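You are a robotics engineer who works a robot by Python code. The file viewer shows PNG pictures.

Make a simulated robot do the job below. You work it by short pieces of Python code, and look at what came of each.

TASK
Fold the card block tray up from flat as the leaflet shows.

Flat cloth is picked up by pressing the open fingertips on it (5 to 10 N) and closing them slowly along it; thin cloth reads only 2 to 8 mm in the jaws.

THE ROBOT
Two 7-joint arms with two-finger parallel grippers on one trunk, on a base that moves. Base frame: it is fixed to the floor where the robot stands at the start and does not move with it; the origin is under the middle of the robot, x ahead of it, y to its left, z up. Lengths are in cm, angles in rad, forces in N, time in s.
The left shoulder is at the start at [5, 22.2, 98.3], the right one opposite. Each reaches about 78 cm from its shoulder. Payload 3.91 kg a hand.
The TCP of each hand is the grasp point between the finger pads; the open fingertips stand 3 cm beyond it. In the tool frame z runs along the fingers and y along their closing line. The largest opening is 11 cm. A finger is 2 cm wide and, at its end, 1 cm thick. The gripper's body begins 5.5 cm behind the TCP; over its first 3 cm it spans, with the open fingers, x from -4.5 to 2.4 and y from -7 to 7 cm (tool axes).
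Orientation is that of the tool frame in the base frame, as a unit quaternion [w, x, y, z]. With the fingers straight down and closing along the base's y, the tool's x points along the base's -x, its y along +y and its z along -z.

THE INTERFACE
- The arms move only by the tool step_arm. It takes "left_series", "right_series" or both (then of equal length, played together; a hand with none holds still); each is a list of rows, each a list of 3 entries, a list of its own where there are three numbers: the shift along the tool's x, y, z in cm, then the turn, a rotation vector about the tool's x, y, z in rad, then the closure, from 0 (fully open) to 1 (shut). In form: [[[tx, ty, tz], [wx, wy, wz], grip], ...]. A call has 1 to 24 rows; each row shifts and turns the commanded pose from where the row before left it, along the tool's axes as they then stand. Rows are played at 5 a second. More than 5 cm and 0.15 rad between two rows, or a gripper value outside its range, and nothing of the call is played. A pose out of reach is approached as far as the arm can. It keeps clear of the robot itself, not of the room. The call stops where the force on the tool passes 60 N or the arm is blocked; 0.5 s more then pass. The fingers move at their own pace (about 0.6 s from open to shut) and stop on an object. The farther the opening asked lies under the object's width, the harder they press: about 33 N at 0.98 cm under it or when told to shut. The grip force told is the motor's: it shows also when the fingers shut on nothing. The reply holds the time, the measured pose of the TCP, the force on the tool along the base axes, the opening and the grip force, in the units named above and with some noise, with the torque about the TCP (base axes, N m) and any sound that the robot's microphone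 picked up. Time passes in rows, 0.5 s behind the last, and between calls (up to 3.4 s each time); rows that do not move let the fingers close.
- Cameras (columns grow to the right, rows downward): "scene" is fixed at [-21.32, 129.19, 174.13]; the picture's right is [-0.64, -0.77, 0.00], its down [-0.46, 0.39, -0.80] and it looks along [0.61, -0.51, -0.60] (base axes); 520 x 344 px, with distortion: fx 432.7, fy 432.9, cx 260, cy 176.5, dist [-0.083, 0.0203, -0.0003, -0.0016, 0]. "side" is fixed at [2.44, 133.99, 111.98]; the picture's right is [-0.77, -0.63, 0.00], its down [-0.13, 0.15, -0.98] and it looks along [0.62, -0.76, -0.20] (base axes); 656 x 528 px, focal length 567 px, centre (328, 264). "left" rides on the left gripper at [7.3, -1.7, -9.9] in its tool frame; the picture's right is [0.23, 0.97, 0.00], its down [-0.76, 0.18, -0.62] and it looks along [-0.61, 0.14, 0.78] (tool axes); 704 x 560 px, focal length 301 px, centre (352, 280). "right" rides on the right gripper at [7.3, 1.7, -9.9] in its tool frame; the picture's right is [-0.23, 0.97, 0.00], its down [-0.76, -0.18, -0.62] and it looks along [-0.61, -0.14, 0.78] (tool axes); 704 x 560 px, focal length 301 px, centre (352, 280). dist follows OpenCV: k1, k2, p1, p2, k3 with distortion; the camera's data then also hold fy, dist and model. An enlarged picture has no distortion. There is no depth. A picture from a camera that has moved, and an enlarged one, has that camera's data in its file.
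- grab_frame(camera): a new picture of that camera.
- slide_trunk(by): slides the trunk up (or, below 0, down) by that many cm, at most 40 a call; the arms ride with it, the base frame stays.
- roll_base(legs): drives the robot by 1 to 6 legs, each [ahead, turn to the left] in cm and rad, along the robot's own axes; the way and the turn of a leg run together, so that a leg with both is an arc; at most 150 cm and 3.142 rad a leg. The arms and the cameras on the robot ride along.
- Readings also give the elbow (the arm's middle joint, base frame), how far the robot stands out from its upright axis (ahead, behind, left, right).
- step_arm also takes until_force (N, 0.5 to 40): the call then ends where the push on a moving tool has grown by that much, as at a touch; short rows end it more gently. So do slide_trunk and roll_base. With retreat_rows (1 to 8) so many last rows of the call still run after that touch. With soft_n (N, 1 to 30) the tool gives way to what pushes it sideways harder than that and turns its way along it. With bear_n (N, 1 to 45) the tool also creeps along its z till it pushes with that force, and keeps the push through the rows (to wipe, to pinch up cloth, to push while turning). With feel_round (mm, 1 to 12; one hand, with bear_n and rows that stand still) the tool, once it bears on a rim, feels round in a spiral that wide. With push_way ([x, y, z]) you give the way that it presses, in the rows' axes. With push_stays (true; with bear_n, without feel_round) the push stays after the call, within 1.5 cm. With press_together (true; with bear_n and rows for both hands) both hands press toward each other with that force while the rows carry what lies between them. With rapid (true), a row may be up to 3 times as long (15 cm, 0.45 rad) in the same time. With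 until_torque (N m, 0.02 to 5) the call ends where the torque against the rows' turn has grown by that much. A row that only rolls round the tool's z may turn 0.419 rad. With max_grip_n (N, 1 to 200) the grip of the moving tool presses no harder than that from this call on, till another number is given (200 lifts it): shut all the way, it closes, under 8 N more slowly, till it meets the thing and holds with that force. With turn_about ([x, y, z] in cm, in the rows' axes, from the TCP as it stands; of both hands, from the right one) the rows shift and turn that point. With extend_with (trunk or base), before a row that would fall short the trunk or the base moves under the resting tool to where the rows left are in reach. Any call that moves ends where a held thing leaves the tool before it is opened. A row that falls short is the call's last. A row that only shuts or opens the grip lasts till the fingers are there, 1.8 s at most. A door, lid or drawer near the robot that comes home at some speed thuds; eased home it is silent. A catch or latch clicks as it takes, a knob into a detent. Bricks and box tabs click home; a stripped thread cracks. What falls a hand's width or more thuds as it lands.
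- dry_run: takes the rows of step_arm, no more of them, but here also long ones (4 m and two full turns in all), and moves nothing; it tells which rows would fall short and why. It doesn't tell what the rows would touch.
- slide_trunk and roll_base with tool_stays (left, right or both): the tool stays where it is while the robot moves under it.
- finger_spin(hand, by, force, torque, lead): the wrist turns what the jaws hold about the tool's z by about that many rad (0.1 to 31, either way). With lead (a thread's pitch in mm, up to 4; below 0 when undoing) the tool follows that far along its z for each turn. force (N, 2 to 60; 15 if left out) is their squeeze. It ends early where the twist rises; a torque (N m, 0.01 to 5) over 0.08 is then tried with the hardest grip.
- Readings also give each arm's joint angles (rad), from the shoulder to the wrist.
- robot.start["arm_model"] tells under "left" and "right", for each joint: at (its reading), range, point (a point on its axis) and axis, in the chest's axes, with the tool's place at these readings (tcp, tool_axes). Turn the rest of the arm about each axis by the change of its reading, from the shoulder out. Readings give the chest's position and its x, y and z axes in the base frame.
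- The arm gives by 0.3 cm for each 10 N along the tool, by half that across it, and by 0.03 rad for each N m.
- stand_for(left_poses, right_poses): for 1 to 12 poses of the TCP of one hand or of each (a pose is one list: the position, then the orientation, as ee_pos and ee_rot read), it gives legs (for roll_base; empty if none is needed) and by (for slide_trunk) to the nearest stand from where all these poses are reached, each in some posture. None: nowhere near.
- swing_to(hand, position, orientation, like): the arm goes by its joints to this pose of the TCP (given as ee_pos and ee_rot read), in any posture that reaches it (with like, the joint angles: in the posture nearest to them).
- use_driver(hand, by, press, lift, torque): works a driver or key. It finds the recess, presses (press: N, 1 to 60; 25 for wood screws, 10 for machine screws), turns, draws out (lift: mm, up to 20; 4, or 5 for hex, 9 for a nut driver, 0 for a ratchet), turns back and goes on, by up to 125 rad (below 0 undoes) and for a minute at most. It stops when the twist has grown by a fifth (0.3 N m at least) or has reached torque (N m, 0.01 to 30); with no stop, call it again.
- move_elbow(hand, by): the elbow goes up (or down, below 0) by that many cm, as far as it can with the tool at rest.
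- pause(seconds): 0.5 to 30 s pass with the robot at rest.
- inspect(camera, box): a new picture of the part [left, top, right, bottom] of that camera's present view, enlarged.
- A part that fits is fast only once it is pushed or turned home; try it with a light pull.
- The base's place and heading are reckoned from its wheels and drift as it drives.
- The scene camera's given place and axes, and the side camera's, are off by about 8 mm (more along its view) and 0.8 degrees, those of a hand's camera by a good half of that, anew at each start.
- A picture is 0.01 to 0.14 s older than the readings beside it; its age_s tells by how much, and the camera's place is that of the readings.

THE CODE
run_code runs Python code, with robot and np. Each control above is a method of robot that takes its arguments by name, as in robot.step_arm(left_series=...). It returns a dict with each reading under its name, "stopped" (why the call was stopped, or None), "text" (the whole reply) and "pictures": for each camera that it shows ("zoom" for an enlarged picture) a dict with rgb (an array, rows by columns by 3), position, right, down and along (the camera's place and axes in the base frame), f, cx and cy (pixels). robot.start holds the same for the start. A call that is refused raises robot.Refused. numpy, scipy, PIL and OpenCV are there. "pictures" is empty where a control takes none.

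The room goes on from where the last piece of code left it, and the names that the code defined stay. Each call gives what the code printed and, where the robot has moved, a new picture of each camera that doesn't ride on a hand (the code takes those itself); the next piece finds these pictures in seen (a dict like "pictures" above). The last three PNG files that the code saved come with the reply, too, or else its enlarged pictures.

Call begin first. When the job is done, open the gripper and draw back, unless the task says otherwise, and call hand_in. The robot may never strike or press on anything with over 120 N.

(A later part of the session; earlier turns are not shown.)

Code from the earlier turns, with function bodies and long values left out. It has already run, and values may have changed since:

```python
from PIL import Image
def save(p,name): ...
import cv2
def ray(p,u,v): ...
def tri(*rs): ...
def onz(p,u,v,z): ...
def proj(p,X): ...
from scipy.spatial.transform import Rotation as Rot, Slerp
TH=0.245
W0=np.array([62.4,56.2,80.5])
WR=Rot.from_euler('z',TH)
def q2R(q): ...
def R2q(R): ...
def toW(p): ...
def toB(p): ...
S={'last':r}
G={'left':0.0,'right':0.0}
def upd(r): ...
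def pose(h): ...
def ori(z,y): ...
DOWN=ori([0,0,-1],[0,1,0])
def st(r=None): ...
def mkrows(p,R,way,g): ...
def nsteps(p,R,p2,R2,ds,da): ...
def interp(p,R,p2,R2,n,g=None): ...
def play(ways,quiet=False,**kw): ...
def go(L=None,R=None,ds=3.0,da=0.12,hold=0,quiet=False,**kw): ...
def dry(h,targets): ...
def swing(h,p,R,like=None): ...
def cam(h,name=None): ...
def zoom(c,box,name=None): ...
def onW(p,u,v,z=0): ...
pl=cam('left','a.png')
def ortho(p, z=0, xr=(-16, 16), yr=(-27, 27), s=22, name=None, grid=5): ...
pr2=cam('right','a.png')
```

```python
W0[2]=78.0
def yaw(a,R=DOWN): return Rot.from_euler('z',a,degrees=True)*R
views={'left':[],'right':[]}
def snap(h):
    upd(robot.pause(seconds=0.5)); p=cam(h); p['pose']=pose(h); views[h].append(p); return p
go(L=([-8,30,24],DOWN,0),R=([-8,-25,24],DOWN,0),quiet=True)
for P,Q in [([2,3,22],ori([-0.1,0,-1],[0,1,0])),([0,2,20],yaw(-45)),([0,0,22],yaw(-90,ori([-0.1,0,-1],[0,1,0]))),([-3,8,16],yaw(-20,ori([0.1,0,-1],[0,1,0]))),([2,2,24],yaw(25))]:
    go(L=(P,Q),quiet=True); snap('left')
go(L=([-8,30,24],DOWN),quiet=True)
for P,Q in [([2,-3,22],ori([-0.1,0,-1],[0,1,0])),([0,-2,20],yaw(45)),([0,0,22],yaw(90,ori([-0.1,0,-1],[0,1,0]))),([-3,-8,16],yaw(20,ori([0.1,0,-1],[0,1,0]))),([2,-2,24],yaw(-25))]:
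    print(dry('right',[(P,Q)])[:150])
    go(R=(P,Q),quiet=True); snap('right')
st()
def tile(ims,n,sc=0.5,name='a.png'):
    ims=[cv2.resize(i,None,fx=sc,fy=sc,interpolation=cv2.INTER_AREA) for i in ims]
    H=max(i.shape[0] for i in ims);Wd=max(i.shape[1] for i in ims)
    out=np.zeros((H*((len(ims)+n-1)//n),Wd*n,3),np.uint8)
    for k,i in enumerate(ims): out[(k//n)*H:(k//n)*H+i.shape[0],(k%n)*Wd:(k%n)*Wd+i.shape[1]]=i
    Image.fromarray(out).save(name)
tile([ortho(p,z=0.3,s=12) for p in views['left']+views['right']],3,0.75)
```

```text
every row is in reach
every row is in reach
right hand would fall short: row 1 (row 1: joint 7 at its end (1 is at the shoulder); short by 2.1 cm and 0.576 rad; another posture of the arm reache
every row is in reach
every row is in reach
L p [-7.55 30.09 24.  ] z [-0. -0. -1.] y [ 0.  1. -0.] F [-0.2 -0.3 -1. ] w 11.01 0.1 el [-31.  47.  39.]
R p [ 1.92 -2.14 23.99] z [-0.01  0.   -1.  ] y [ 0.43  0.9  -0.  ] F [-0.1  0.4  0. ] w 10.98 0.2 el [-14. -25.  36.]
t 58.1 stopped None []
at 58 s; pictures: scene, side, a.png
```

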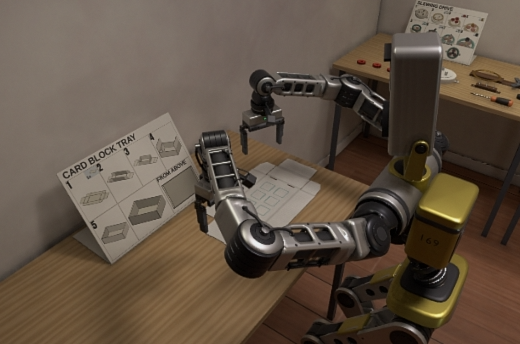

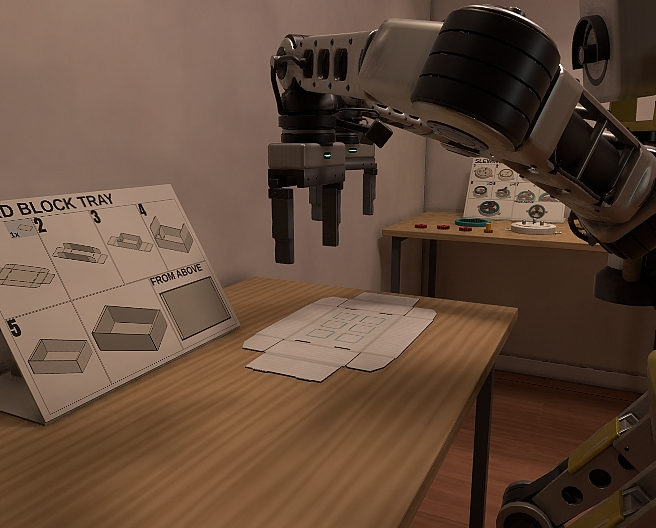

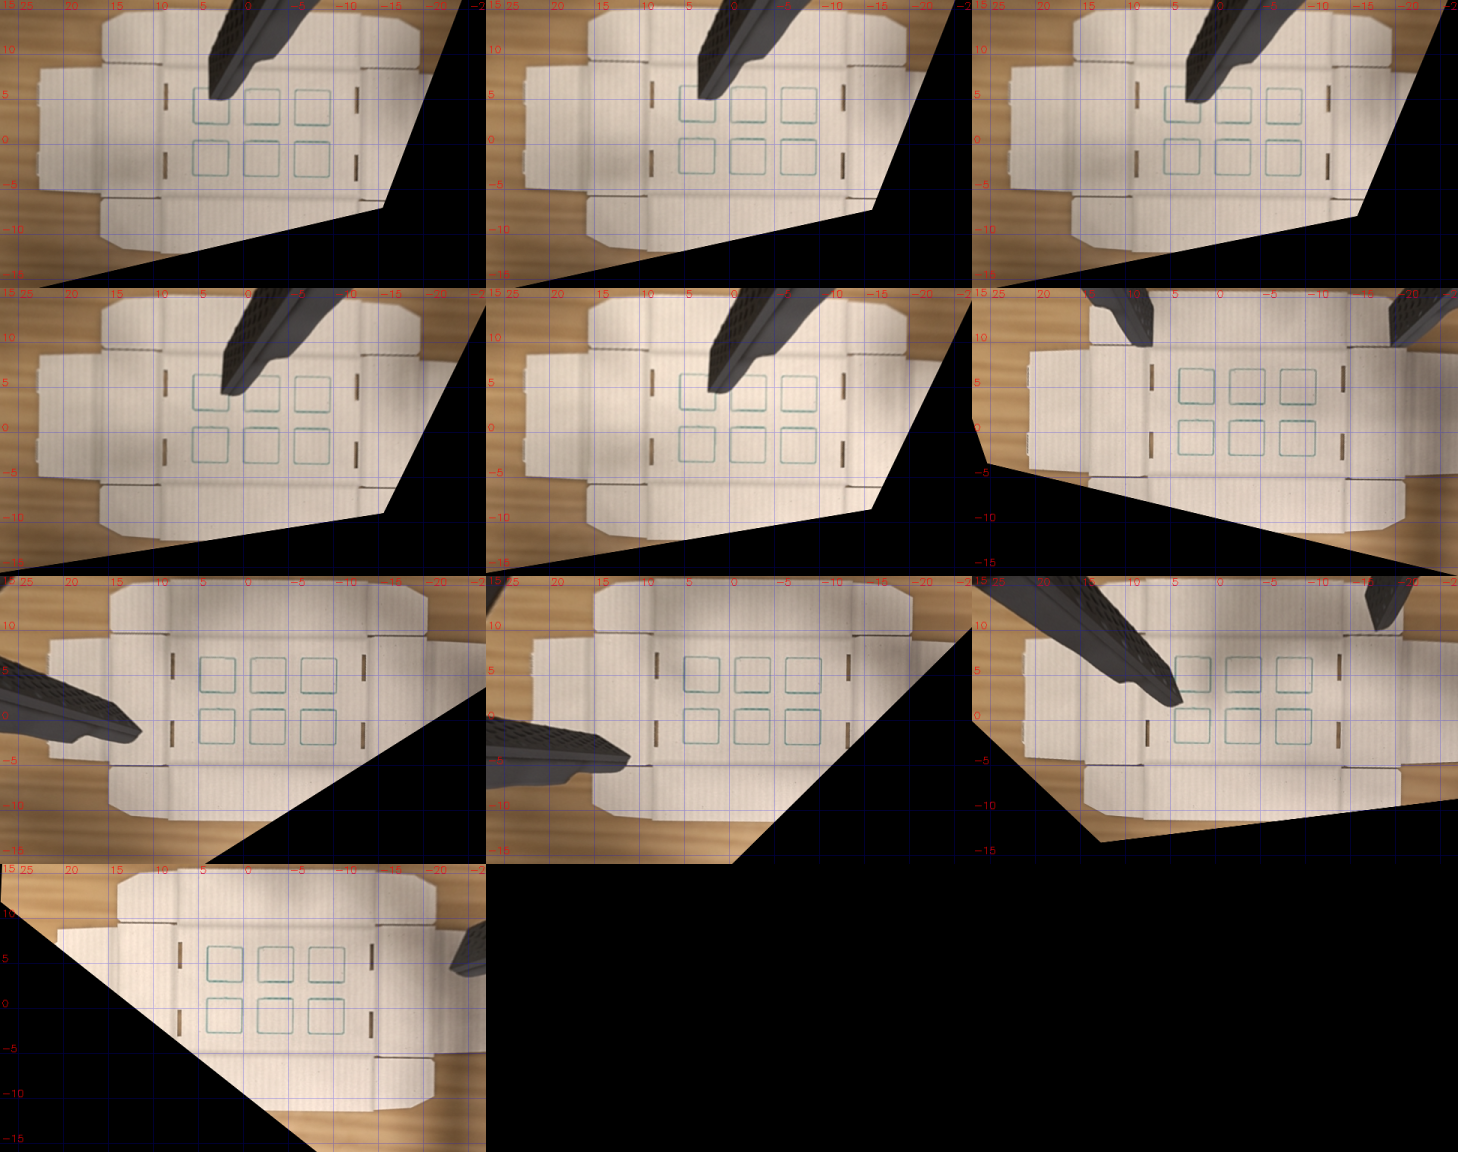

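```python
for h in views:
    for p in views[h]: print(h,p['pose'][0].round(2),p['pose'][1].as_matrix()[:,1].round(2),p['age_s'])
print(S['last']['text'])
print(dry('left',[([-4,16,24],DOWN),([2,12,24],DOWN)]))
```

```text
left [-2.22 13.96 22.78] [ 0.  1. -0.] 0.088
left [-2.26 13.91 22.7 ] [ 0.01  1.   -0.01] 0.094
left [-2.29 13.79 22.59] [ 0.03  1.   -0.01] 0.089
left [-2.49 13.26 21.84] [ 0.07  1.   -0.01] 0.068
left [-2.57 13.07 21.84] [ 0.06  1.   -0.01] 0.082
right [ 2.23 -3.03 21.72] [ 0.  1. -0.] 0.078
right [-0.29 -2.06 20.  ] [-0.71  0.7   0.  ] 0.07
right [-0.14 -1.6  20.66] [-0.85  0.53 -0.01] 0.08
right [-3.03 -7.96 15.92] [-0.34  0.94 -0.  ] 0.089
right [ 1.92 -2.14 23.99] [ 0.43  0.9  -0.  ] 0.064
t: 58.1
left_ee_pos: [47.78, 83.56, 102.0]
left_ee_rot: [0.0, -0.12, 0.993, -0.001]
left_ft_force: [-0.1, -0.3, -1.0]
left_mean force: [-0.27, 0.0, -0.01]
left_moment: [0.03, 0.01, 0.03]
left_grip_width: 11.01
left_finger_force: 0.1
left_joint angles: [-0.761, 2.087, 1.068, 1.826, 1.988, -1.691, 0.696]
left_elbow: [21.13, 94.47, 116.7]
right_ee_pos: [64.78, 54.59, 101.99]
right_ee_rot: [-0.003, 0.098, 0.995, 0.0]
right_ft_force: [-0.2, 0.4, 0.0]
right_mean force: [0.41, 0.09, -0.31]
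right_moment: [-0.01, 0.02, 0.02]
right_grip_width: 10.98
right_finger_force: 0.2
right_joint angles: [1.854, 0.148, -1.485, 1.136, -1.361, 1.801, -1.681]
right_elbow: [54.51, 28.69, 114.23]
trunk travel left (down, up): [-30.1, 18.1]
robot x, y, heading: [16.31, 44.47, 0.24]
stands out: [54.4, 29.3, 54.3, 31.1]
chest position: [16.16, 44.58, 105.51]
chest axes: [[0.971, 0.2392, 0.0], [-0.2392, 0.971, 0.0], [0.0, 0.0, 1.0]]
left hand would fall short: row 2 (row 2: joint 1, 2 at its end (1 is at the shoulder); short by 3.7 cm and 0.0 rad; another posture of the arm reaches the last pose; with extend_with the robot looks for a place from which the rows are in reach)
at 58 s; pictures: scene, side
```

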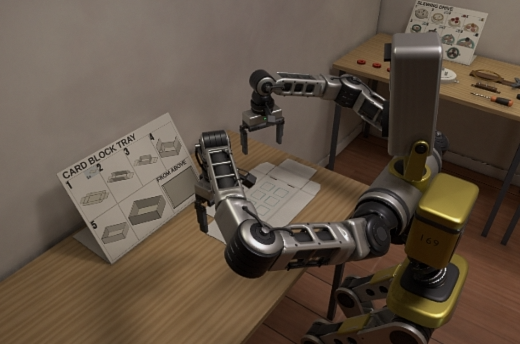

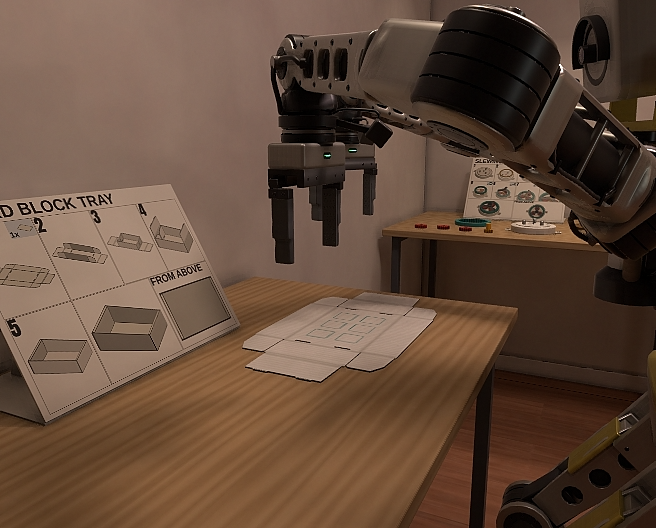

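```python
from scipy.optimize import least_squares
AM=robot.start['arm_model']
def rotm(a,t):
    K=np.array([[0,-a[2],a[1]],[a[2],0,-a[0]],[-a[1],a[0],0]]);return np.eye(3)+np.sin(t)*K+(1-np.cos(t))*K@K
MM={h:dict(at=np.array(m['at']),lo=np.array(m['range'])[:,0],hi=np.array(m['range'])[:,1],pt=np.array(m['point']),ax=np.array(m['axis'])/np.linalg.norm(m['axis'],axis=1)[:,None],tcp=np.array(m['tcp']),R=np.array(m['tool_axes']).T) for h,m in AM.items()}
def chest():
    r=S['last'];return toW(r['chest position']),WR.inv().as_matrix()@np.array(r['chest axes']).T
def fk(h,q,ch=None):
    m=MM[h];c,C=ch or chest();R=C.copy();t=c.copy();pts=[];axs=[]
    for i in range(7):
        pts.append(R@m['pt'][i]+t);axs.append(R@m['ax'][i])
        Ri=rotm(m['ax'][i],q[i]-m['at'][i]);t=t+R@(m['pt'][i]-Ri@m['pt'][i]);R=R@Ri
    return R@m['tcp']+t,R@m['R'],np.array(pts),np.array(axs)
def ik(h,p,R,q0,ch=None,it=80,center=0.05):
    m=MM[h];q=np.array(q0,float);Rm=R.as_matrix();mid=(m['lo']+m['hi'])/2;half=(m['hi']-m['lo'])/2;ch=ch or chest()
    for k in range(it):
        P,Q,pts,axs=fk(h,q,ch)
        e=np.r_[(np.array(p)-P)/30,Rot.from_matrix(Rm@Q.T).as_rotvec()]
        J=np.vstack([np.cross(axs,P-pts).T/30,axs.T])
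        Jp=J.T@np.linalg.inv(J@J.T+1e-3*np.eye(6))
        u=(q-mid)/half
        dq=Jp@e+(np.eye(7)-Jp@J)@(-center*8*u**5/half)*(k<it-10)
        dq*=min(1,0.4/np.abs(dq).max());q=np.clip(q+dq,m['lo'],m['hi'])
    return q,np.linalg.norm(e),np.minimum(q-m['lo'],m['hi']-q).min(),pts[3]
for h in('left','right'):
    print(h,fk(h,S['last'][h+'_joint angles'])[0].round(2),pose(h)[0].round(2))
rng=np.random.default_rng(0)
def branches(h,p,R,n=30,ch=None):
    m=MM[h];out=[]
    for k in range(n):
        q,e,mg,el=ik(h,p,R,rng.uniform(m['lo'],m['hi']),ch)
        if e<0.01 and not any(np.abs(q-o[0]).max()<0.5 for o in out): out.append((q,mg,el))
    return sorted(out,key=lambda o:-o[1])
for h,sg in(('left',1),('right',-1)):
    for nm,Q in(('down',DOWN),('out',yaw(-90*sg))):
        print(h,nm)
        for q,mg,el in branches(h,[2,-2+6*sg,5],Q): print('  ',q.round(2),round(mg,2),el.round(0))
```

```text
left [-7.67 30.09 23.91] [-7.55 30.09 24.  ]
right [ 1.95 -1.98 23.95] [ 1.92 -2.14 23.99]
left down
   [ 1.6   0.27 -1.74  1.35 -1.51  1.42 -2.07] 0.58 [-13.  28.  28.]
   [ 1.56  0.28 -1.67  1.35  1.58 -1.47  1.07] 0.54 [-13.  28.  27.]
left out
   [ 1.58  0.27 -1.71  1.35  1.61 -1.44 -0.5 ] 0.56 [-13.  28.  28.]
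   [ 1.6   0.27 -1.74  1.35 -1.51  1.42  2.64] 0.36 [-13.  28.  28.]
right down
   [ 1.62  0.37 -1.76  1.41 -1.5   1.41 -2.11] 0.6 [-14. -31.  29.]
   [ 1.54  0.38 -1.64  1.41  1.56 -1.49  1.03] 0.52 [-14. -32.  27.]
right out
   [ 1.57  0.38 -1.68  1.41  1.58 -1.46 -0.54] 0.55 [-14. -32.  27.]
   [ 1.58  0.38 -1.7   1.41 -1.54  1.45  2.6 ] 0.4 [-14. -32.  27.]
at 58 s; pictures: none, as the robot has not moved
```

```python
_go=go
def go(L=None,R=None,quiet=False,**kw):
    r=_go(L=L,R=R,quiet=quiet,**kw)
    if quiet:
        bad=r['stopped'] is not None
        for h,t in(('left',L),('right',R)):
            if t is not None and t[0] is not None and np.linalg.norm(pose(h)[0]-t[0])>0.8: bad=True
        if bad: print('!! off target');st()
    return r
OUTL=yaw(-90);OUTR=yaw(90)
go(L=([-14,30,30],DOWN),R=([-12,-28,30],DOWN),quiet=True)
q0=[1.58,0.3,-1.7,1.4,1.6,-1.45,-0.5]
for h,p,Q in(('right',[-10,-26,28],OUTR),('left',[-12,26,30],OUTL)):
    q,e,mg,el=ik(h,p,Q,q0);print(q.round(2),e,mg,el)
    try: swing(h,p,Q,like=[float(v) for v in q]);print(S['last'][h+'_joint angles'])
    except robot.Refused as ex: print(ex)
```

```text
[ 2.25  1.01 -1.77  1.88  2.03 -1.82 -0.68] 5.901668863290419e-16 0.18709520950217695 [-28.77014965 -46.44100099  39.05120634]
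L p [-14.33  29.84  30.18] z [-0.  0. -1.] y [-0.  1.  0.] F [ 0.2  0.5 -0.5] w 11.01 0.1 el [-34.  49.  40.]
R p [-10.09 -25.9   27.99] z [-0.  0. -1.] y [-1.  0.  0.] F [-1.  -0.2  0.1] w 10.98 0.0 el [-29. -46.  39.]
t 66.2 stopped None []
[2.253, 1.004, -1.777, 1.876, 2.035, -1.819, -0.679]
[ 2.31  1.04 -1.75  1.91  2.09 -1.87 -0.65] 7.800839290344677e-16 0.13241462471106757 [-29.74479341  46.67711474  39.44139901]
L p [-12.1   26.03  30.03] z [-0.   -0.01 -1.  ] y [ 1.  0. -0.] F [ 0.3  0.2 -0.5] w 11.01 0.0 el [-30.  46.  40.]
R p [-10.03 -25.87  27.97] z [-0.  0. -1.] y [-1.  0.  0.] F [ 0.5  0.7 -0.2] w 10.98 0.1 el [-29. -46.  39.]
t 72.0 stopped None []
[2.299, 1.037, -1.738, 1.909, 2.086, -1.878, -0.644]
at 72 s; pictures: scene, side
```

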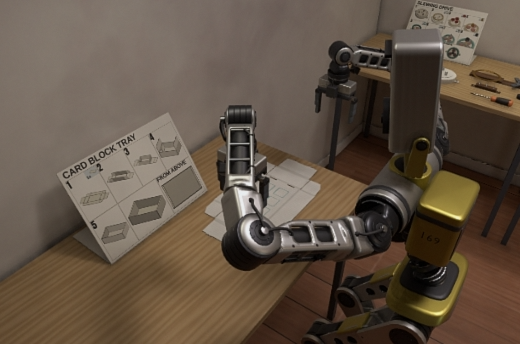

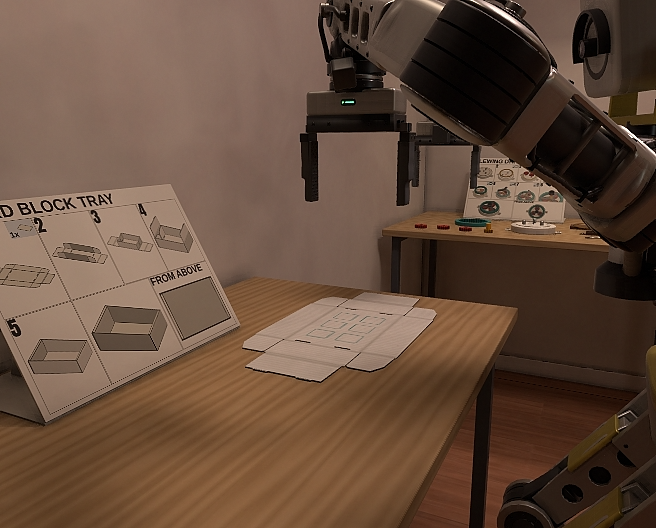

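```python
views={'left':[],'right':[]}
cy=-2.3
for h,sg in(('left',1),('right',-1)):
    for P,Q in [([2,cy+2*sg,22],yaw(-90*sg)),([1,cy+1*sg,16],yaw(-45*sg)),([1,cy+1*sg,22],yaw(0)),([0,cy,13],yaw(25*sg,ori([0.1,0,-1],[0,1,0]))),([1,cy+4*sg,12],yaw(-90*sg,ori([0.2,0,-1],[0,1,0]))),([1,cy+1*sg,18],yaw(-130*sg))]:
        go(**{h[0].upper():(P,Q)},quiet=True); snap(h)
    go(**{h[0].upper():([-8,cy+27*sg,24],yaw(-90*sg))},quiet=True)
st()
tile([ortho(p,z=0.3,s=12) for p in views['left']+views['right']],3,0.7)
```

```text
L p [-8.22 24.78 24.1 ] z [-0. -0. -1.] y [ 1.  0. -0.] F [ 0.6 -0.1 -0.4] w 11.01 0.1 el [-28.  46.  39.]
R p [ -7.79 -29.41  24.15] z [-0.01  0.   -1.  ] y [-1.   -0.01  0.01] F [ 0.8  0.1 -0.3] w 10.98 0.1 el [-30. -47.  38.]
t 108.5 stopped None ["right joints allow a turn about the tool's z of: [3.84, -2.094]"]
at 108 s; pictures: scene, side, a.png
```

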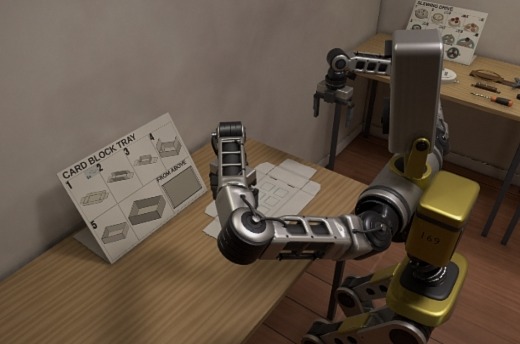

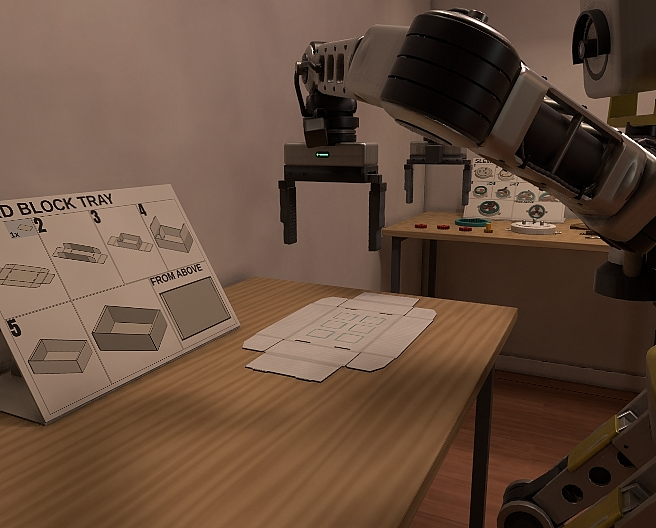

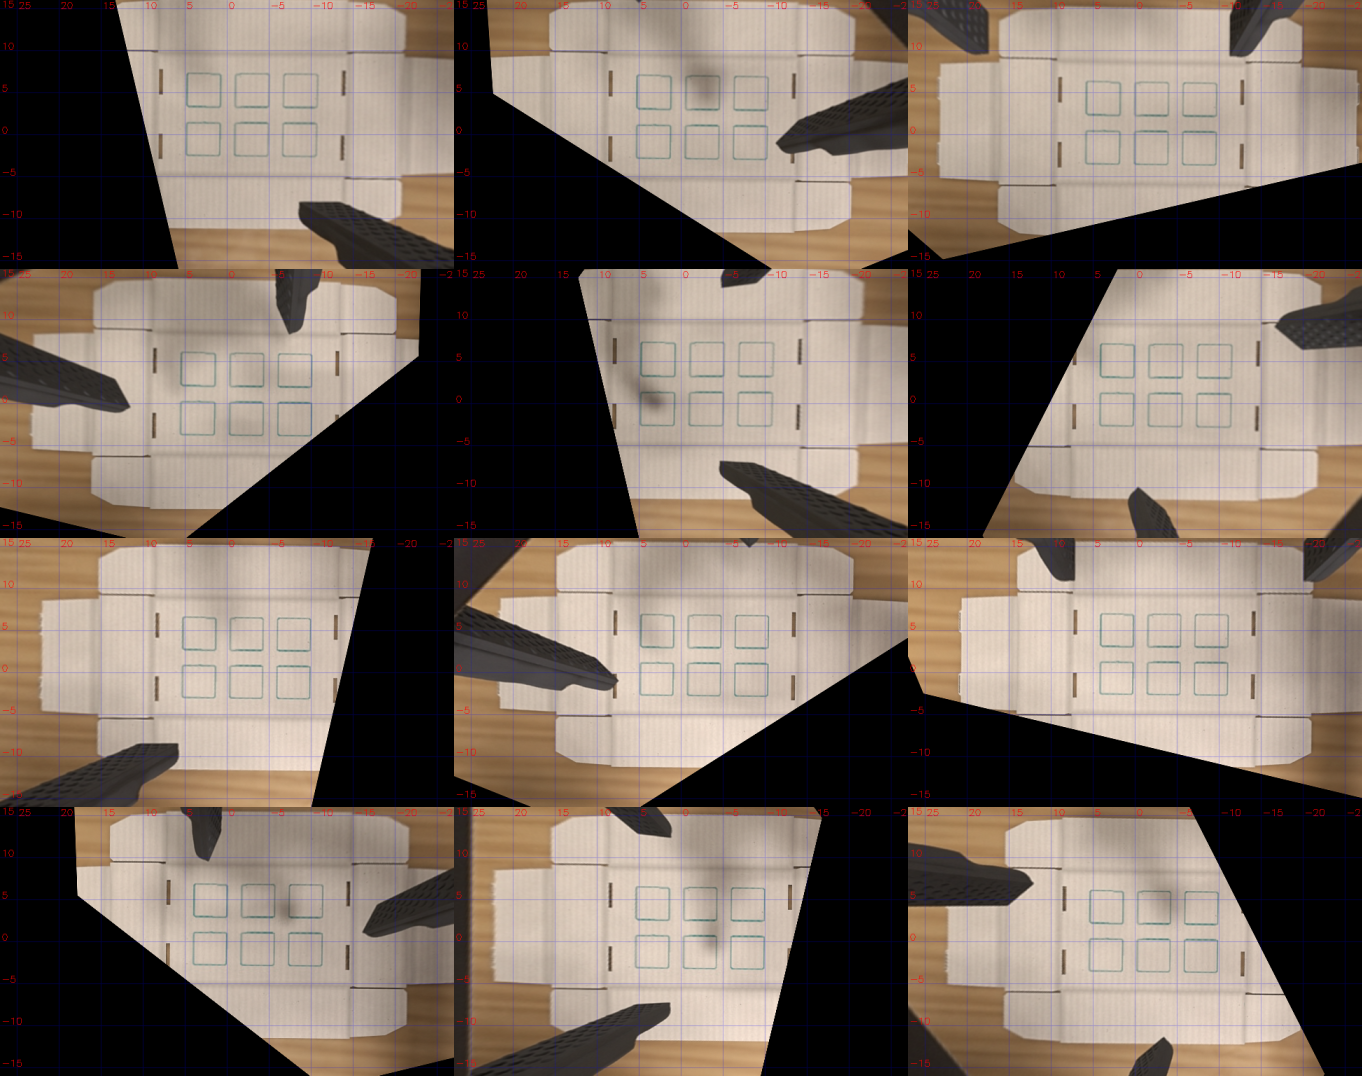

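```python
from scipy import ndimage as ndi
def feats(p,c0=(1.7,-2.3),s=30):
    xr=(c0[0]-9,c0[0]+9);yr=(c0[1]-14,c0[1]+14)
    im=ortho(p,z=0.3,xr=xr,yr=yr,s=s,grid=0).astype(np.float32)+1
    g=(im[...,1]-im[...,0])/ndi.gaussian_filter(im[...,1],10); g=g-ndi.median_filter(g[::3,::3],11).repeat(3,0).repeat(3,1)[:g.shape[0],:g.shape[1]]
    n=75;T=np.zeros((2*n+1,2*n+1),np.float32);a=int(2.0*s);cv2.rectangle(T,(n-a,n-a),(n+a,n+a),1,3);T=ndi.gaussian_filter(T,2.5)
    C=cv2.matchTemplate(g.astype(np.float32),T,cv2.TM_CCOEFF_NORMED);out={}
    for i,dx in enumerate((-2.85,2.85)):
        for j,dy in enumerate((-5.7,0,5.7)):
            v=int((xr[1]-c0[0]-dx)*s)-n;u=int((yr[1]-c0[1]-dy)*s)-n;w=55
            sub=C[v-w:v+w,u-w:u+w];k=np.unravel_index(sub.argmax(),sub.shape)
            if sub.max()>0.45:
                X=[xr[1]-(v-w+k[0]+n)/s,yr[1]-(u-w+k[1]+n)/s,0.3];out[('q',i,j)]=(proj(p,toB(X)),X)
    if len(out)>=4:
        c=np.mean([np.array(v[1][:2])-[(-2.85,2.85)[k[1]],(-5.7,0,5.7)[k[2]]] for k,v in out.items()],0)
        gr=im.mean(2)
        for i,dx in enumerate((-3.75,3.75)):
            for j,dy in enumerate((-10.65,10.65)):
                v=int((xr[1]-c[0]-dx)*s);u=int((yr[1]-c[1]-dy)*s);sub=gr[v-60:v+60,u-20:u+20]
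                md=np.median(sub)
                if sub.min()<30 or md<120: continue
                m=np.clip(md*0.82-sub,0,md*0.15);lab,nl=ndi.label(m>0)
                if nl==0: continue
                big=lab==(np.bincount(lab.ravel())[1:].argmax()+1)
                if big[0].any() or big[-1].any() or big[:,0].any() or big[:,-1].any(): continue
                k=ndi.center_of_mass(m*big);X=[xr[1]-(v-60+k[0])/s,yr[1]-(u-20+k[1])/s,0.3];out[('s',i,j)]=(proj(p,toB(X)),X)
    return out
obs=[(h,p,feats(p)) for h in views for p in views[h]]
print([len(o[2]) for o in obs])
def corr(p,c):
    q=dict(p);M=np.stack([p['right'],p['down'],p['along']],1)
    q['position']=np.array(p['position'])+M@c[:3];M2=M@Rot.from_rotvec(c[3:]).as_matrix()
    q['right'],q['down'],q['along']=M2.T;return q
def modelpt(k,x):
    cx,cy,a,qx,qy,sx,sy,z=x[12:20]
    d=[(-qx,qx)[k[1]],(-qy,0,qy)[k[2]]] if k[0]=='q' else [(-sx,sx)[k[1]],(-sy,sy)[k[2]]]
    return [cx+np.cos(a)*d[0]-np.sin(a)*d[1],cy+np.sin(a)*d[0]+np.cos(a)*d[1],z]
def res(x):
    e=[]
    for h,p,f in obs:
        q=corr(p,x[:6] if h=='left' else x[6:12])
        for k,(uv,_) in f.items(): e+=list(proj(q,toB(modelpt(k,x)))-uv)
    return np.r_[e,x[:3]/0.5,x[3:6]/0.01,x[6:9]/0.5,x[9:12]/0.01,(x[19]-0.3)/0.03]
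x0=np.r_[np.zeros(12),1.7,-2.3,0,2.85,5.7,3.75,10.65,0.3]
sol=least_squares(res,x0,loss='soft_l1');x=sol.x
print(x.round(4));print('rms',np.sqrt(np.mean(res(x)[:-13]**2)))
CAL={'left':x[:6],'right':x[6:12]}
for h,p,f in obs:
    q=corr(p,CAL[h]);print(h,np.mean([onW(q,*uv,z=0.3)-modelpt(k,x) for k,(uv,_) in f.items()],0).round(2))
```

```text
[10, 9, 10, 9, 8, 8, 9, 9, 10, 8, 9, 9]
[-2.13600e-01 -2.90300e-01  1.47300e-01 -1.10000e-03 -2.48000e-02
 -1.90000e-03 -9.44000e-02 -3.86500e-01 -7.82300e-01  4.20000e-03
  3.10000e-03  1.45000e-02  1.41000e+00 -3.03680e+00 -2.09000e-02
  2.90290e+00  5.70130e+00  3.80600e+00  1.07558e+01  2.97300e-01]
rms 0.6572027252718465
left [-0.08  0.05  0.  ]
left [ 0.01 -0.11  0.  ]
left [-0.02  0.11  0.  ]
left [ 0.03 -0.01  0.  ]
left [0.04 0.03 0.  ]
left [ 0.02 -0.01  0.  ]
right [-0.03 -0.    0.  ]
right [-0.06 -0.02  0.  ]
right [ 0.01 -0.01  0.  ]
right [ 0.04 -0.05  0.  ]
right [-0.05 -0.    0.  ]
right [0.04 0.02 0.  ]
at 108 s; pictures: none, as the robot has not moved
```

```python
def reframe(cx,cy,a):
    global W0,WR,TH
    W0=toB([cx,cy,0]);TH+=a;WR=Rot.from_euler('z',TH)
reframe(x[12],x[13],x[14]); print(W0,TH)
_cam=cam;_zoom=zoom
def cam(h,name=None):
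    p=_cam(h,name);return corr(p,CAL[h]) if h in CAL else p
def zoom(c,box,name=None):
    p=_zoom(c,box,name);return corr(p,CAL[c]) if c in CAL else p
ims=np.array([ortho(corr(p,CAL[h]),z=0.3,xr=(-16,16),yr=(-27,27),s=25,grid=0) for h,p,f in obs]).astype(float)
ims[ims.max(-1)<95]=np.nan
import warnings;warnings.simplefilter('ignore')
med=np.nan_to_num(np.nanmedian(ims,0)).astype(np.uint8)
Image.fromarray(med).save('a.png')
b=med[...,2].astype(float)
def edges(prof,c0,s=25):
    d=ndi.gaussian_filter1d(prof,1.5,order=1);from scipy.signal import find_peaks
    k,_=find_peaks(np.abs(d),height=1.2,distance=3);return [(round(c0-i/s,2),round(d[i],1)) for i in k]
for yy in(8.8,12,16,19,-8.8,-16): print('y',yy,[(float(a),float(c)) for a,c in edges(b[:,int((27-yy)*25)-5:int((27-yy)*25)+5].mean(1),16)])
for xx in(0,3.8,9,-9): print('x',xx,[(float(a),float(c)) for a,c in edges(b[int((16-xx)*25)-8:int((16-xx)*25)+8].mean(0),27)])
q=corr(views['right'][2],CAL['right']);print('table',onW(cam('right','b.png'),0,0))
```

```text
[64.50450281 53.59593745 78.        ] 0.22405221321038044
y 8.8 [(13.6, 12.5), (12.0, 1.6), (7.36, -1.3), (6.92, 1.7), (6.72, 1.6), (-6.56, -1.3), (-7.36, 1.5), (-7.56, 1.6), (-9.52, -1.4), (-13.52, -15.8)]
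y 12 [(15.08, 1.3), (13.32, 10.4), (7.52, -12.2), (7.32, 12.7), (-4.52, 1.8), (-7.32, -16.5), (-7.52, 14.5), (-10.36, -1.4), (-13.24, -14.7)]
y 16 [(13.12, 1.2), (12.72, 7.5), (12.4, 3.3), (7.56, -13.8), (7.32, 13.0), (-7.32, -14.7), (-7.52, 12.3), (-12.68, -10.6), (-14.8, -1.2)]
y 19 [(15.36, 1.3), (12.88, -1.4), (8.4, 1.7), (7.76, -1.8), (6.88, 12.5), (-6.92, -18.2), (-7.32, 1.4)]
y -8.8 [(13.6, 9.7), (7.4, -1.6), (6.96, 1.9), (-7.0, -1.6), (-7.44, 2.1), (-7.64, 1.6), (-13.56, -13.5)]
y -16 [(13.64, 1.2), (12.72, 9.8), (9.24, -2.3), (7.76, -2.2), (7.52, -7.7), (7.32, 11.8), (4.2, 1.2), (-4.44, 1.6), (-7.36, -11.6), (-7.6, 11.9), (-12.8, -11.2)]
x 0 [(24.6, 9.1), (18.88, -1.7), (17.84, -1.3), (17.48, 1.9), (11.8, -2.1), (10.88, 1.7), (-11.2, -1.7), (-11.88, 1.4), (-24.48, -6.0)]
x 3.8 [(24.72, 9.6), (24.28, -1.2), (18.96, -1.3), (17.88, -1.3), (17.4, 1.8), (11.8, -2.3), (11.36, 1.7), (10.96, -19.2), (10.52, 17.0), (7.8, -9.1), (7.56, 7.6), (3.8, -7.7), (3.64, 6.1), (2.08, -5.7), (1.88, 5.2), (-1.8, -4.5), (-2.08, 6.6), (-3.6, -5.0), (-3.8, 7.1), (-7.6, -7.4), (-7.76, 7.8), (-10.52, -18.9), (-10.96, 18.0), (-11.92, 1.7), (-17.12, -1.2), (-17.44, -1.6), (-24.76, -6.2), (-24.92, -6.1)]
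x 9 [(17.8, 12.2), (11.68, -1.7), (11.24, -1.2), (10.96, 1.2), (10.76, 3.6), (-10.8, -1.4), (-11.12, 1.3), (-12.36, 1.6), (-13.84, 1.7), (-17.8, -10.6), (-25.08, -1.3)]
x -9 [(17.92, 11.3), (11.28, -1.4), (10.96, 1.7), (10.52, 1.7), (10.04, -1.4), (-1.52, -1.7), (-5.04, 1.8), (-10.92, -2.3), (-11.28, 2.3), (-16.32, -1.4), (-18.04, -8.4), (-24.84, -1.9), (-25.0, 2.1)]
table [ 17.04251772 -43.4585807    0.        ]
at 108 s; pictures: a.png, b.png
```

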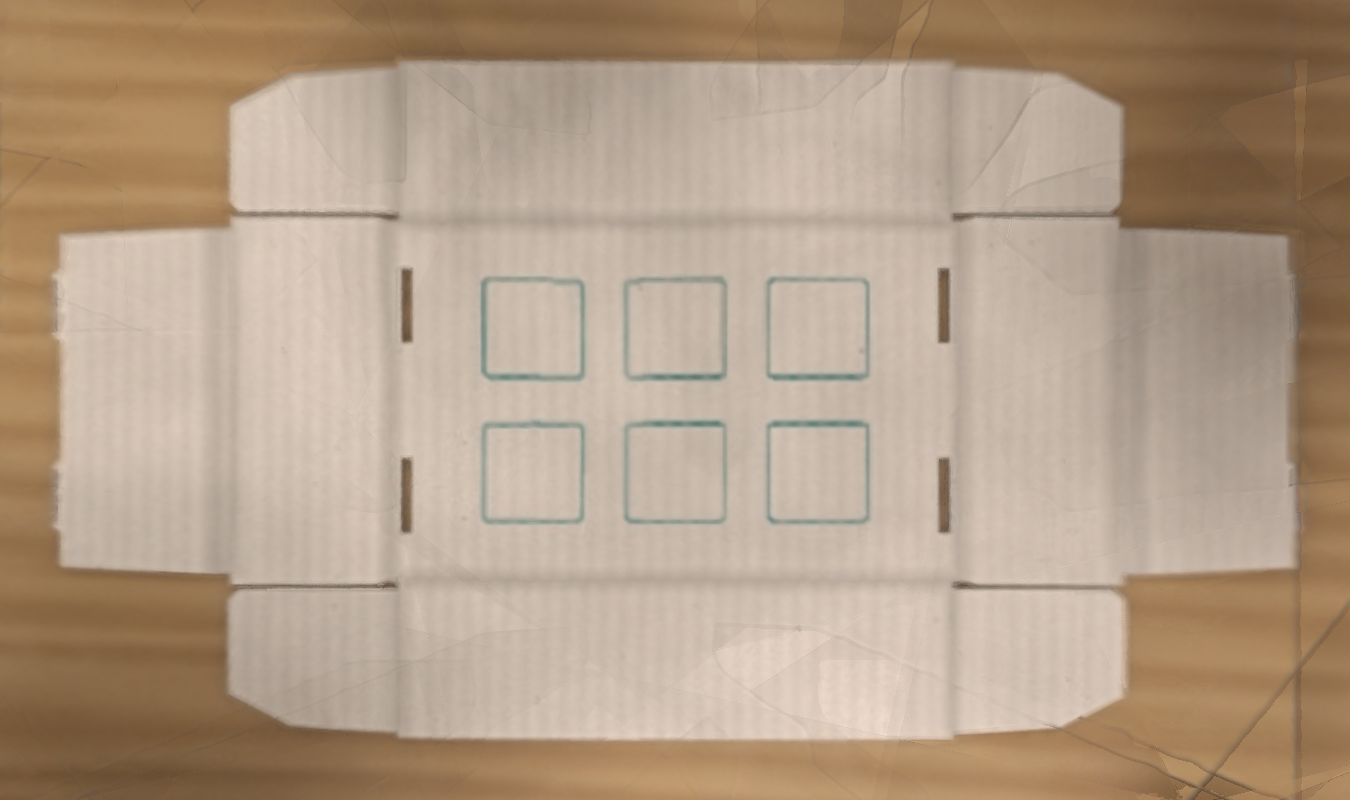

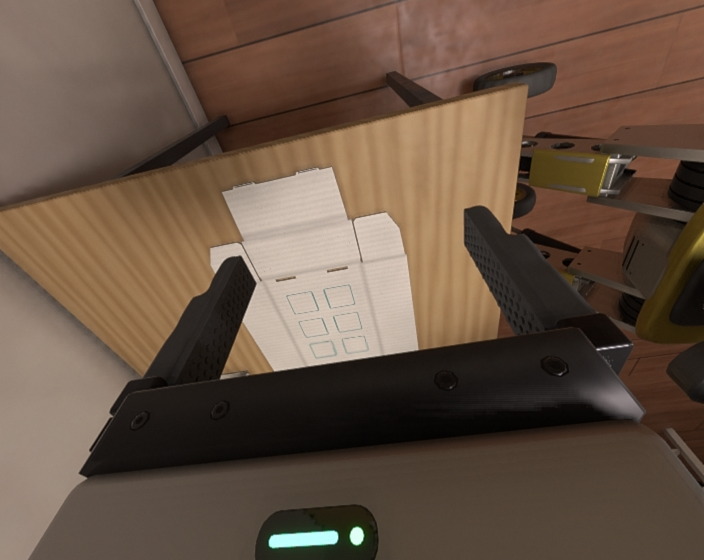

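```python
zoom('side',[240,335,350,395],'a.png');zoom('side',[330,295,440,380],'b.png');zoom('right',[215,150,350,250],'c.png');
```

```text
at 108 s; pictures: a.png, b.png, c.png
```

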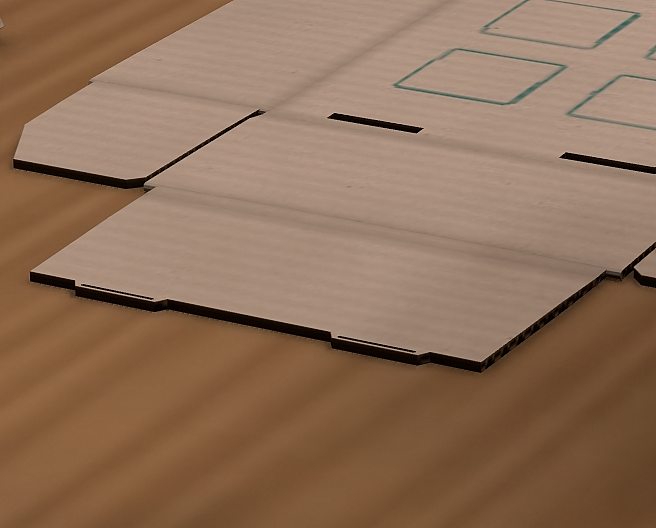

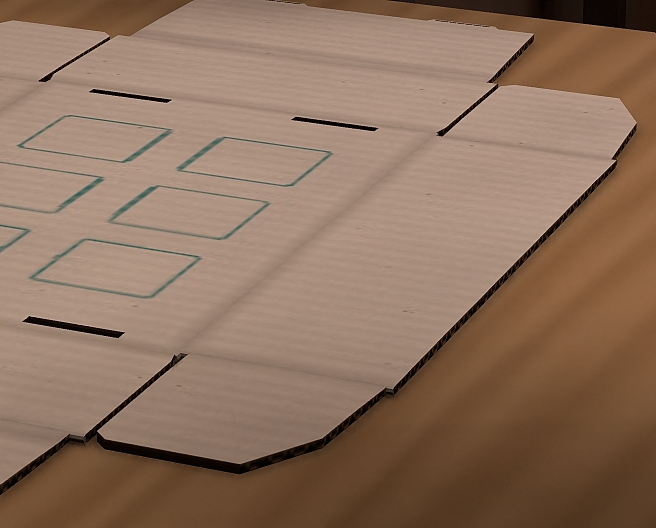

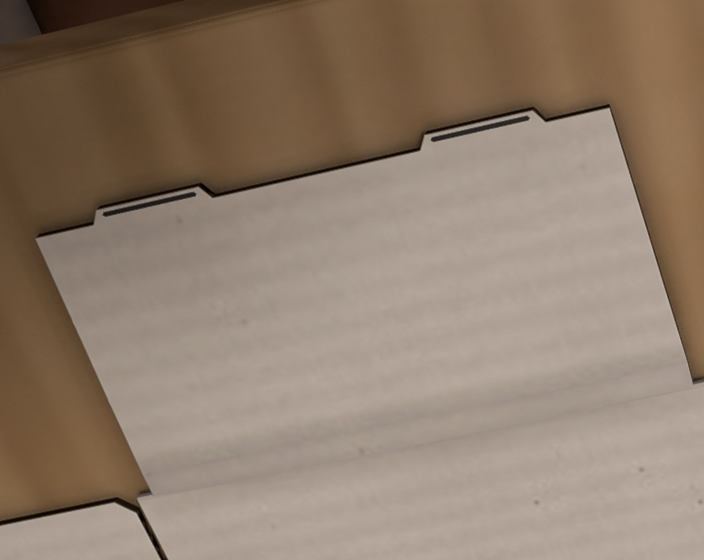

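```python
def tcp_for(pt,R,off): return np.array(pt,float)-R.apply(off)
def tip(h,off): p,R=pose(h);return p+R.apply(off)
def gw(w): return float(np.clip(1-w/11,0,1))
def sd(d): return np.sin(np.radians(d))
def cd(d): return np.cos(np.radians(d))
def toolvec(h,v): return [float(a) for a in pose(h)[1].inv().apply(v)]
def still(h,n=3,g=None): return {h+'_series':[[[0,0,0],[0,0,0],G[h] if g is None else g]]*n}
def hold(h,N=12,way=(0,0,-1)):
    r=upd(robot.step_arm(**still(h,3),bear_n=N,push_way=toolvec(h,way),push_stays=True));st();return r
HL=ori([0,-sd(12),-cd(12)],[1,0,0])
RN=ori([sd(4),0,-cd(4)],[-1,0,0])
go(L=(tcp_for([1,7,4],HL,[0,0,3]),HL,gw(4)),R=(tcp_for([-14.4,-4,4],RN,[0,5.5,3]),RN,0),hold=1)
go(L=(tcp_for([1,7,0.9],HL,[0,0,3]),HL),R=(tcp_for([-14.4,-4,0.8],RN,[0,5.5,3]),RN),ds=1,hold=1)
hold('left',12)
print(tip('left',[-1,0,3]))
go(R=(tcp_for([-14.4,-4,-0.2],RN,[0,5.5,3]),RN),ds=0.07,until_force=2.5)
print(tip('right',[0,6.5,3]),tip('right',[0,5.5,3]))
cam('right','a.png');cam('left','b.png');zoom('side',[300,270,460,390],'c.png');
```

```text
L p [1.23 7.57 6.84] z [ 0.   -0.21 -0.98] y [1.   0.01 0.  ] F [-0.8  0.3 -0.3] w 3.97 0.2 el [-17.  34.  32.]
R p [-9.13 -3.81  7.42] z [ 0.07 -0.   -1.  ] y [-1.    0.   -0.07] F [ 0.1  0.4 -0.1] w 10.98 0.0 el [-17. -30.  36.]
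t 111.1 stopped None ["left joints allow a turn about the tool's z of: [2.269, -4.014]", "right joints allow a turn about the tool's z of: [3.142, -2.793]"]
L p [1.01 7.77 3.89] z [ 0.   -0.21 -0.98] y [ 1. -0.  0.] F [0.7 0.3 0.1] w 3.97 0.0 el [-16.  33.  31.]
R p [-8.92 -4.17  4.23] z [ 0.07 -0.   -1.  ] y [-1.    0.   -0.07] F [ 0.2  0.5 -0.3] w 10.98 0.0 el [-16. -30.  34.]
t 112.5 stopped None ["left joints allow a turn about the tool's z of: [2.269, -4.014]", "right joints allow a turn about the tool's z of: [3.142, -2.793]"]
L p [1.03 7.79 3.37] z [ 0.   -0.21 -0.98] y [ 1. -0.  0.] F [-1.9  2.4 13.2] w 3.97 0.2 el [-16.  33.  30.]
R p [-9.08 -4.14  4.19] z [ 0.07  0.   -1.  ] y [-1.    0.   -0.07] F [0.1 0.9 0.4] w 10.98 0.1 el [-16. -30.  34.]
t 113.2 stopped None ["left joints allow a turn about the tool's z of: [2.269, -4.014]"]
[1.03855922 6.17428694 0.65133652]
L p [1.04 7.78 3.36] z [ 0.   -0.21 -0.98] y [ 1. -0.  0.] F [-2.9  2.  12.7] w 3.97 0.4 el [-16.  33.  30.]
R p [-8.97 -4.02  3.43] z [ 0.07 -0.   -1.  ] y [-1.    0.   -0.07] F [2.1 1.7 3.1] w 10.96 0.0 el [-16. -30.  34.]
t 116.1 stopped stopped in row 12 (right hand): the force on the tool changed by as much as was asked; the commanded pose now lies on the row's line, as far along as the tool got ["right joints allow a turn about the tool's z of: [3.142, -2.793]", "stopped in row 12 (right hand): the force on the tool changed by as much as was asked; the commanded pose now lies on the row's line, as far along as the tool got"]
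[-15.23815059  -4.00881509  -0.03303983] [-14.24078219  -4.01151168   0.03941017]
at 116 s; pictures: scene, side, a.png, b.png, c.png
```

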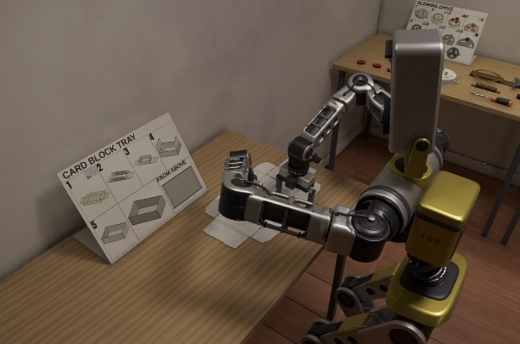

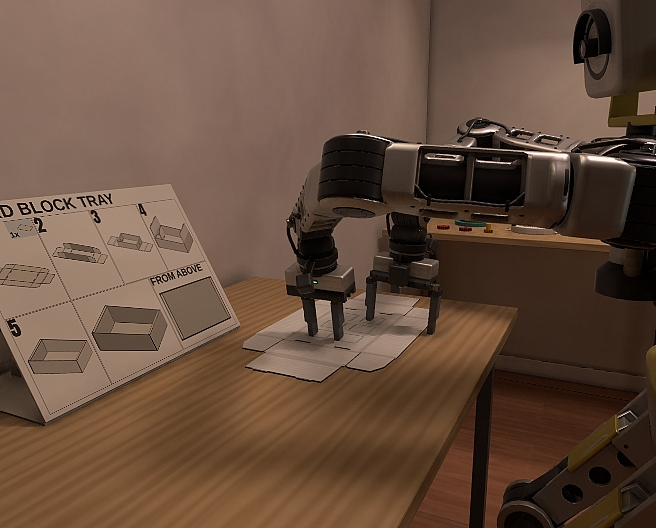

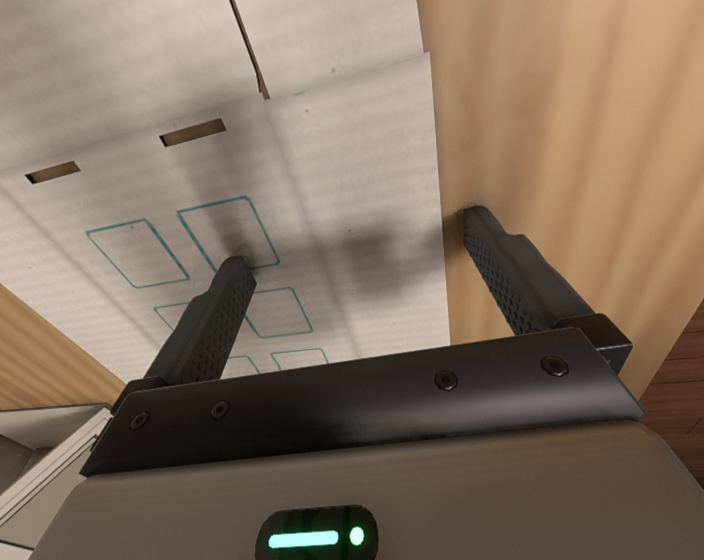

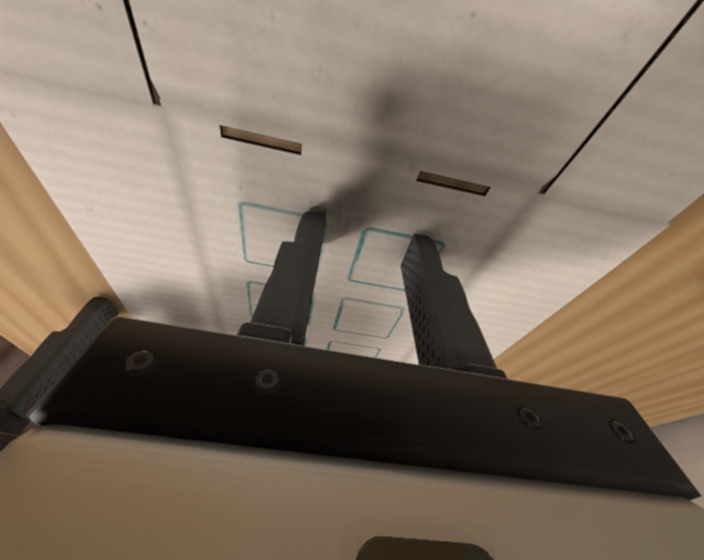

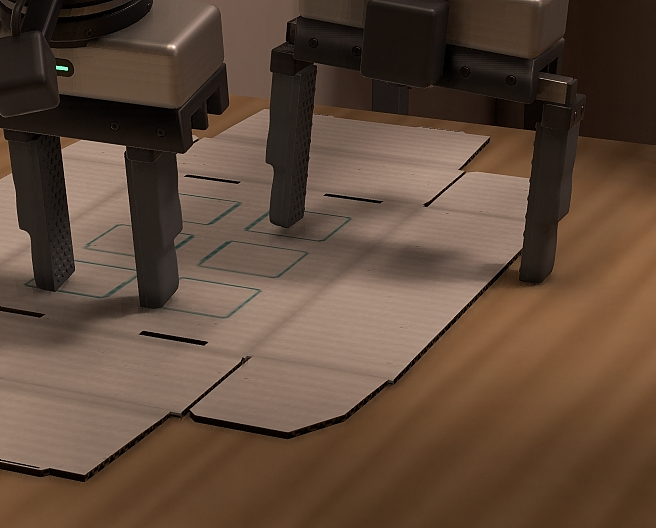

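```python
def rel(h,d,n,**kw):
    d=np.array(d,float);R=pose(h)[1]
    row=[[float(v) for v in R.inv().apply(d/n)],[0,0,0],G[h]]
    r=upd(robot.step_arm(**{h+'_series':[row]*n},**kw));st();return r
rel('right',[0,0,0.1],1)
print(tip('right',[0,5.5,3]))
rel('right',[1.1,0,0],22,until_force=3)
print(tip('right',[0,5.5,3]))
zoom('right',[400,160,540,270],'a.png');
```

```text
L p [1.04 7.78 3.36] z [ 0.   -0.21 -0.98] y [ 1. -0.  0.] F [-2.1  2.3 11.9] w 3.97 0.0 el [-16.  33.  30.]
R p [-8.94 -4.04  3.49] z [ 0.08  0.   -1.  ] y [-1.    0.   -0.08] F [-0.1  0.6 -0.2] w 10.98 0.0 el [-16. -30.  34.]
t 117.5 stopped None ["right joints allow a turn about the tool's z of: [3.142, -2.793]"]
[-14.19358691  -4.02889818   0.08328354]
L p [1.06 7.77 3.36] z [ 0.   -0.21 -0.98] y [ 1. -0.  0.] F [-2.5  2.9 12.1] w 3.97 0.2 el [-16.  33.  30.]
R p [-8.03 -4.05  3.68] z [ 0.07 -0.   -1.  ] y [-1.    0.   -0.07] F [-1.7  0.7  1.2] w 10.99 0.7 el [-16. -30.  34.]
t 122.4 stopped None ["right joints allow a turn about the tool's z of: [3.142, -2.793]"]
[-13.30373761  -4.04834351   0.30451951]
at 122 s; pictures: scene, side, a.png
```

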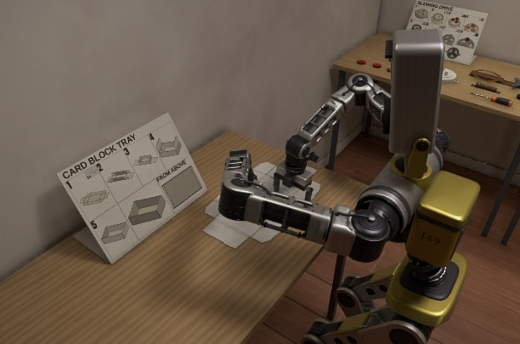

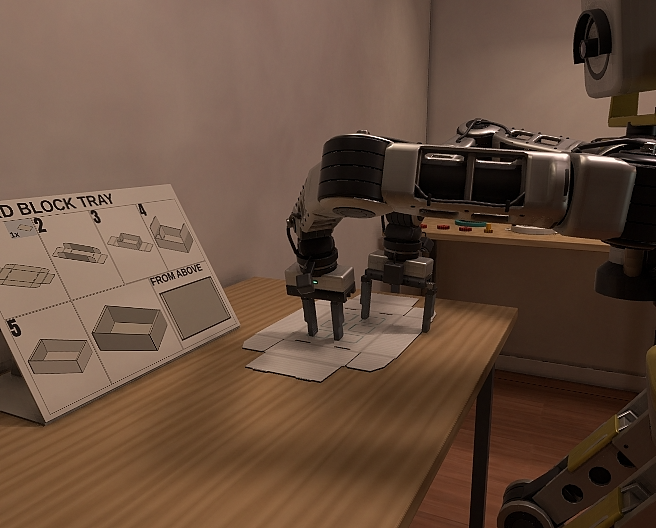

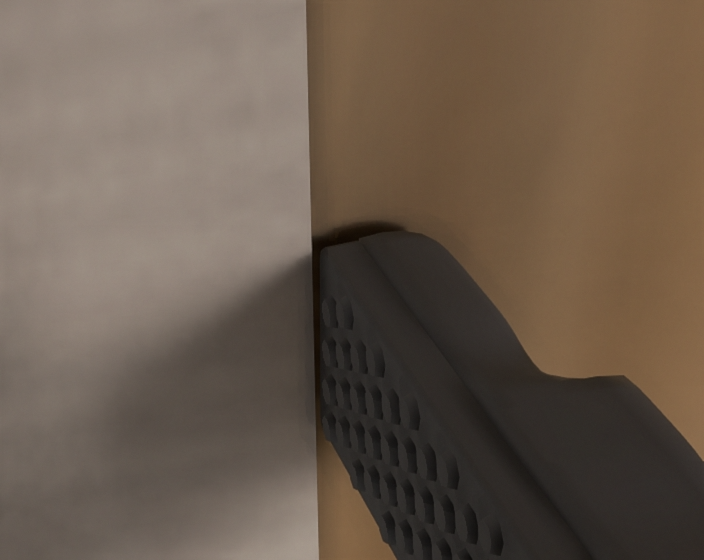

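```python
pz=zoom('right',[400,160,540,270],'a.png')
print(onW(pz,307,10,0.3),onW(pz,312,250,0.3),onW(pz,318,550,0.3))
print(proj(pz,toB(tip('right',[1,5.5,3]))),proj(pz,toB(tip('right',[-1,5.5,3]))),proj(pz,toB(tip('right',[1,6.5,3]))))
p=cam('right');ortho(p,z=0.3,xr=(-16,8),yr=(-16,8),s=30,name='b.png',grid=2)
zoom('side',[385,290,455,350],'c.png');
```

```text
[-13.42413155  -7.28929831   0.3       ] [-13.43195133  -5.03843602   0.3       ] [-13.44182094  -1.45339372   0.3       ]
[297.85117583 251.90167077] [301.59836695 429.39325307] [407.72307684 227.88828871]
at 122 s; pictures: a.png, b.png, c.png
```

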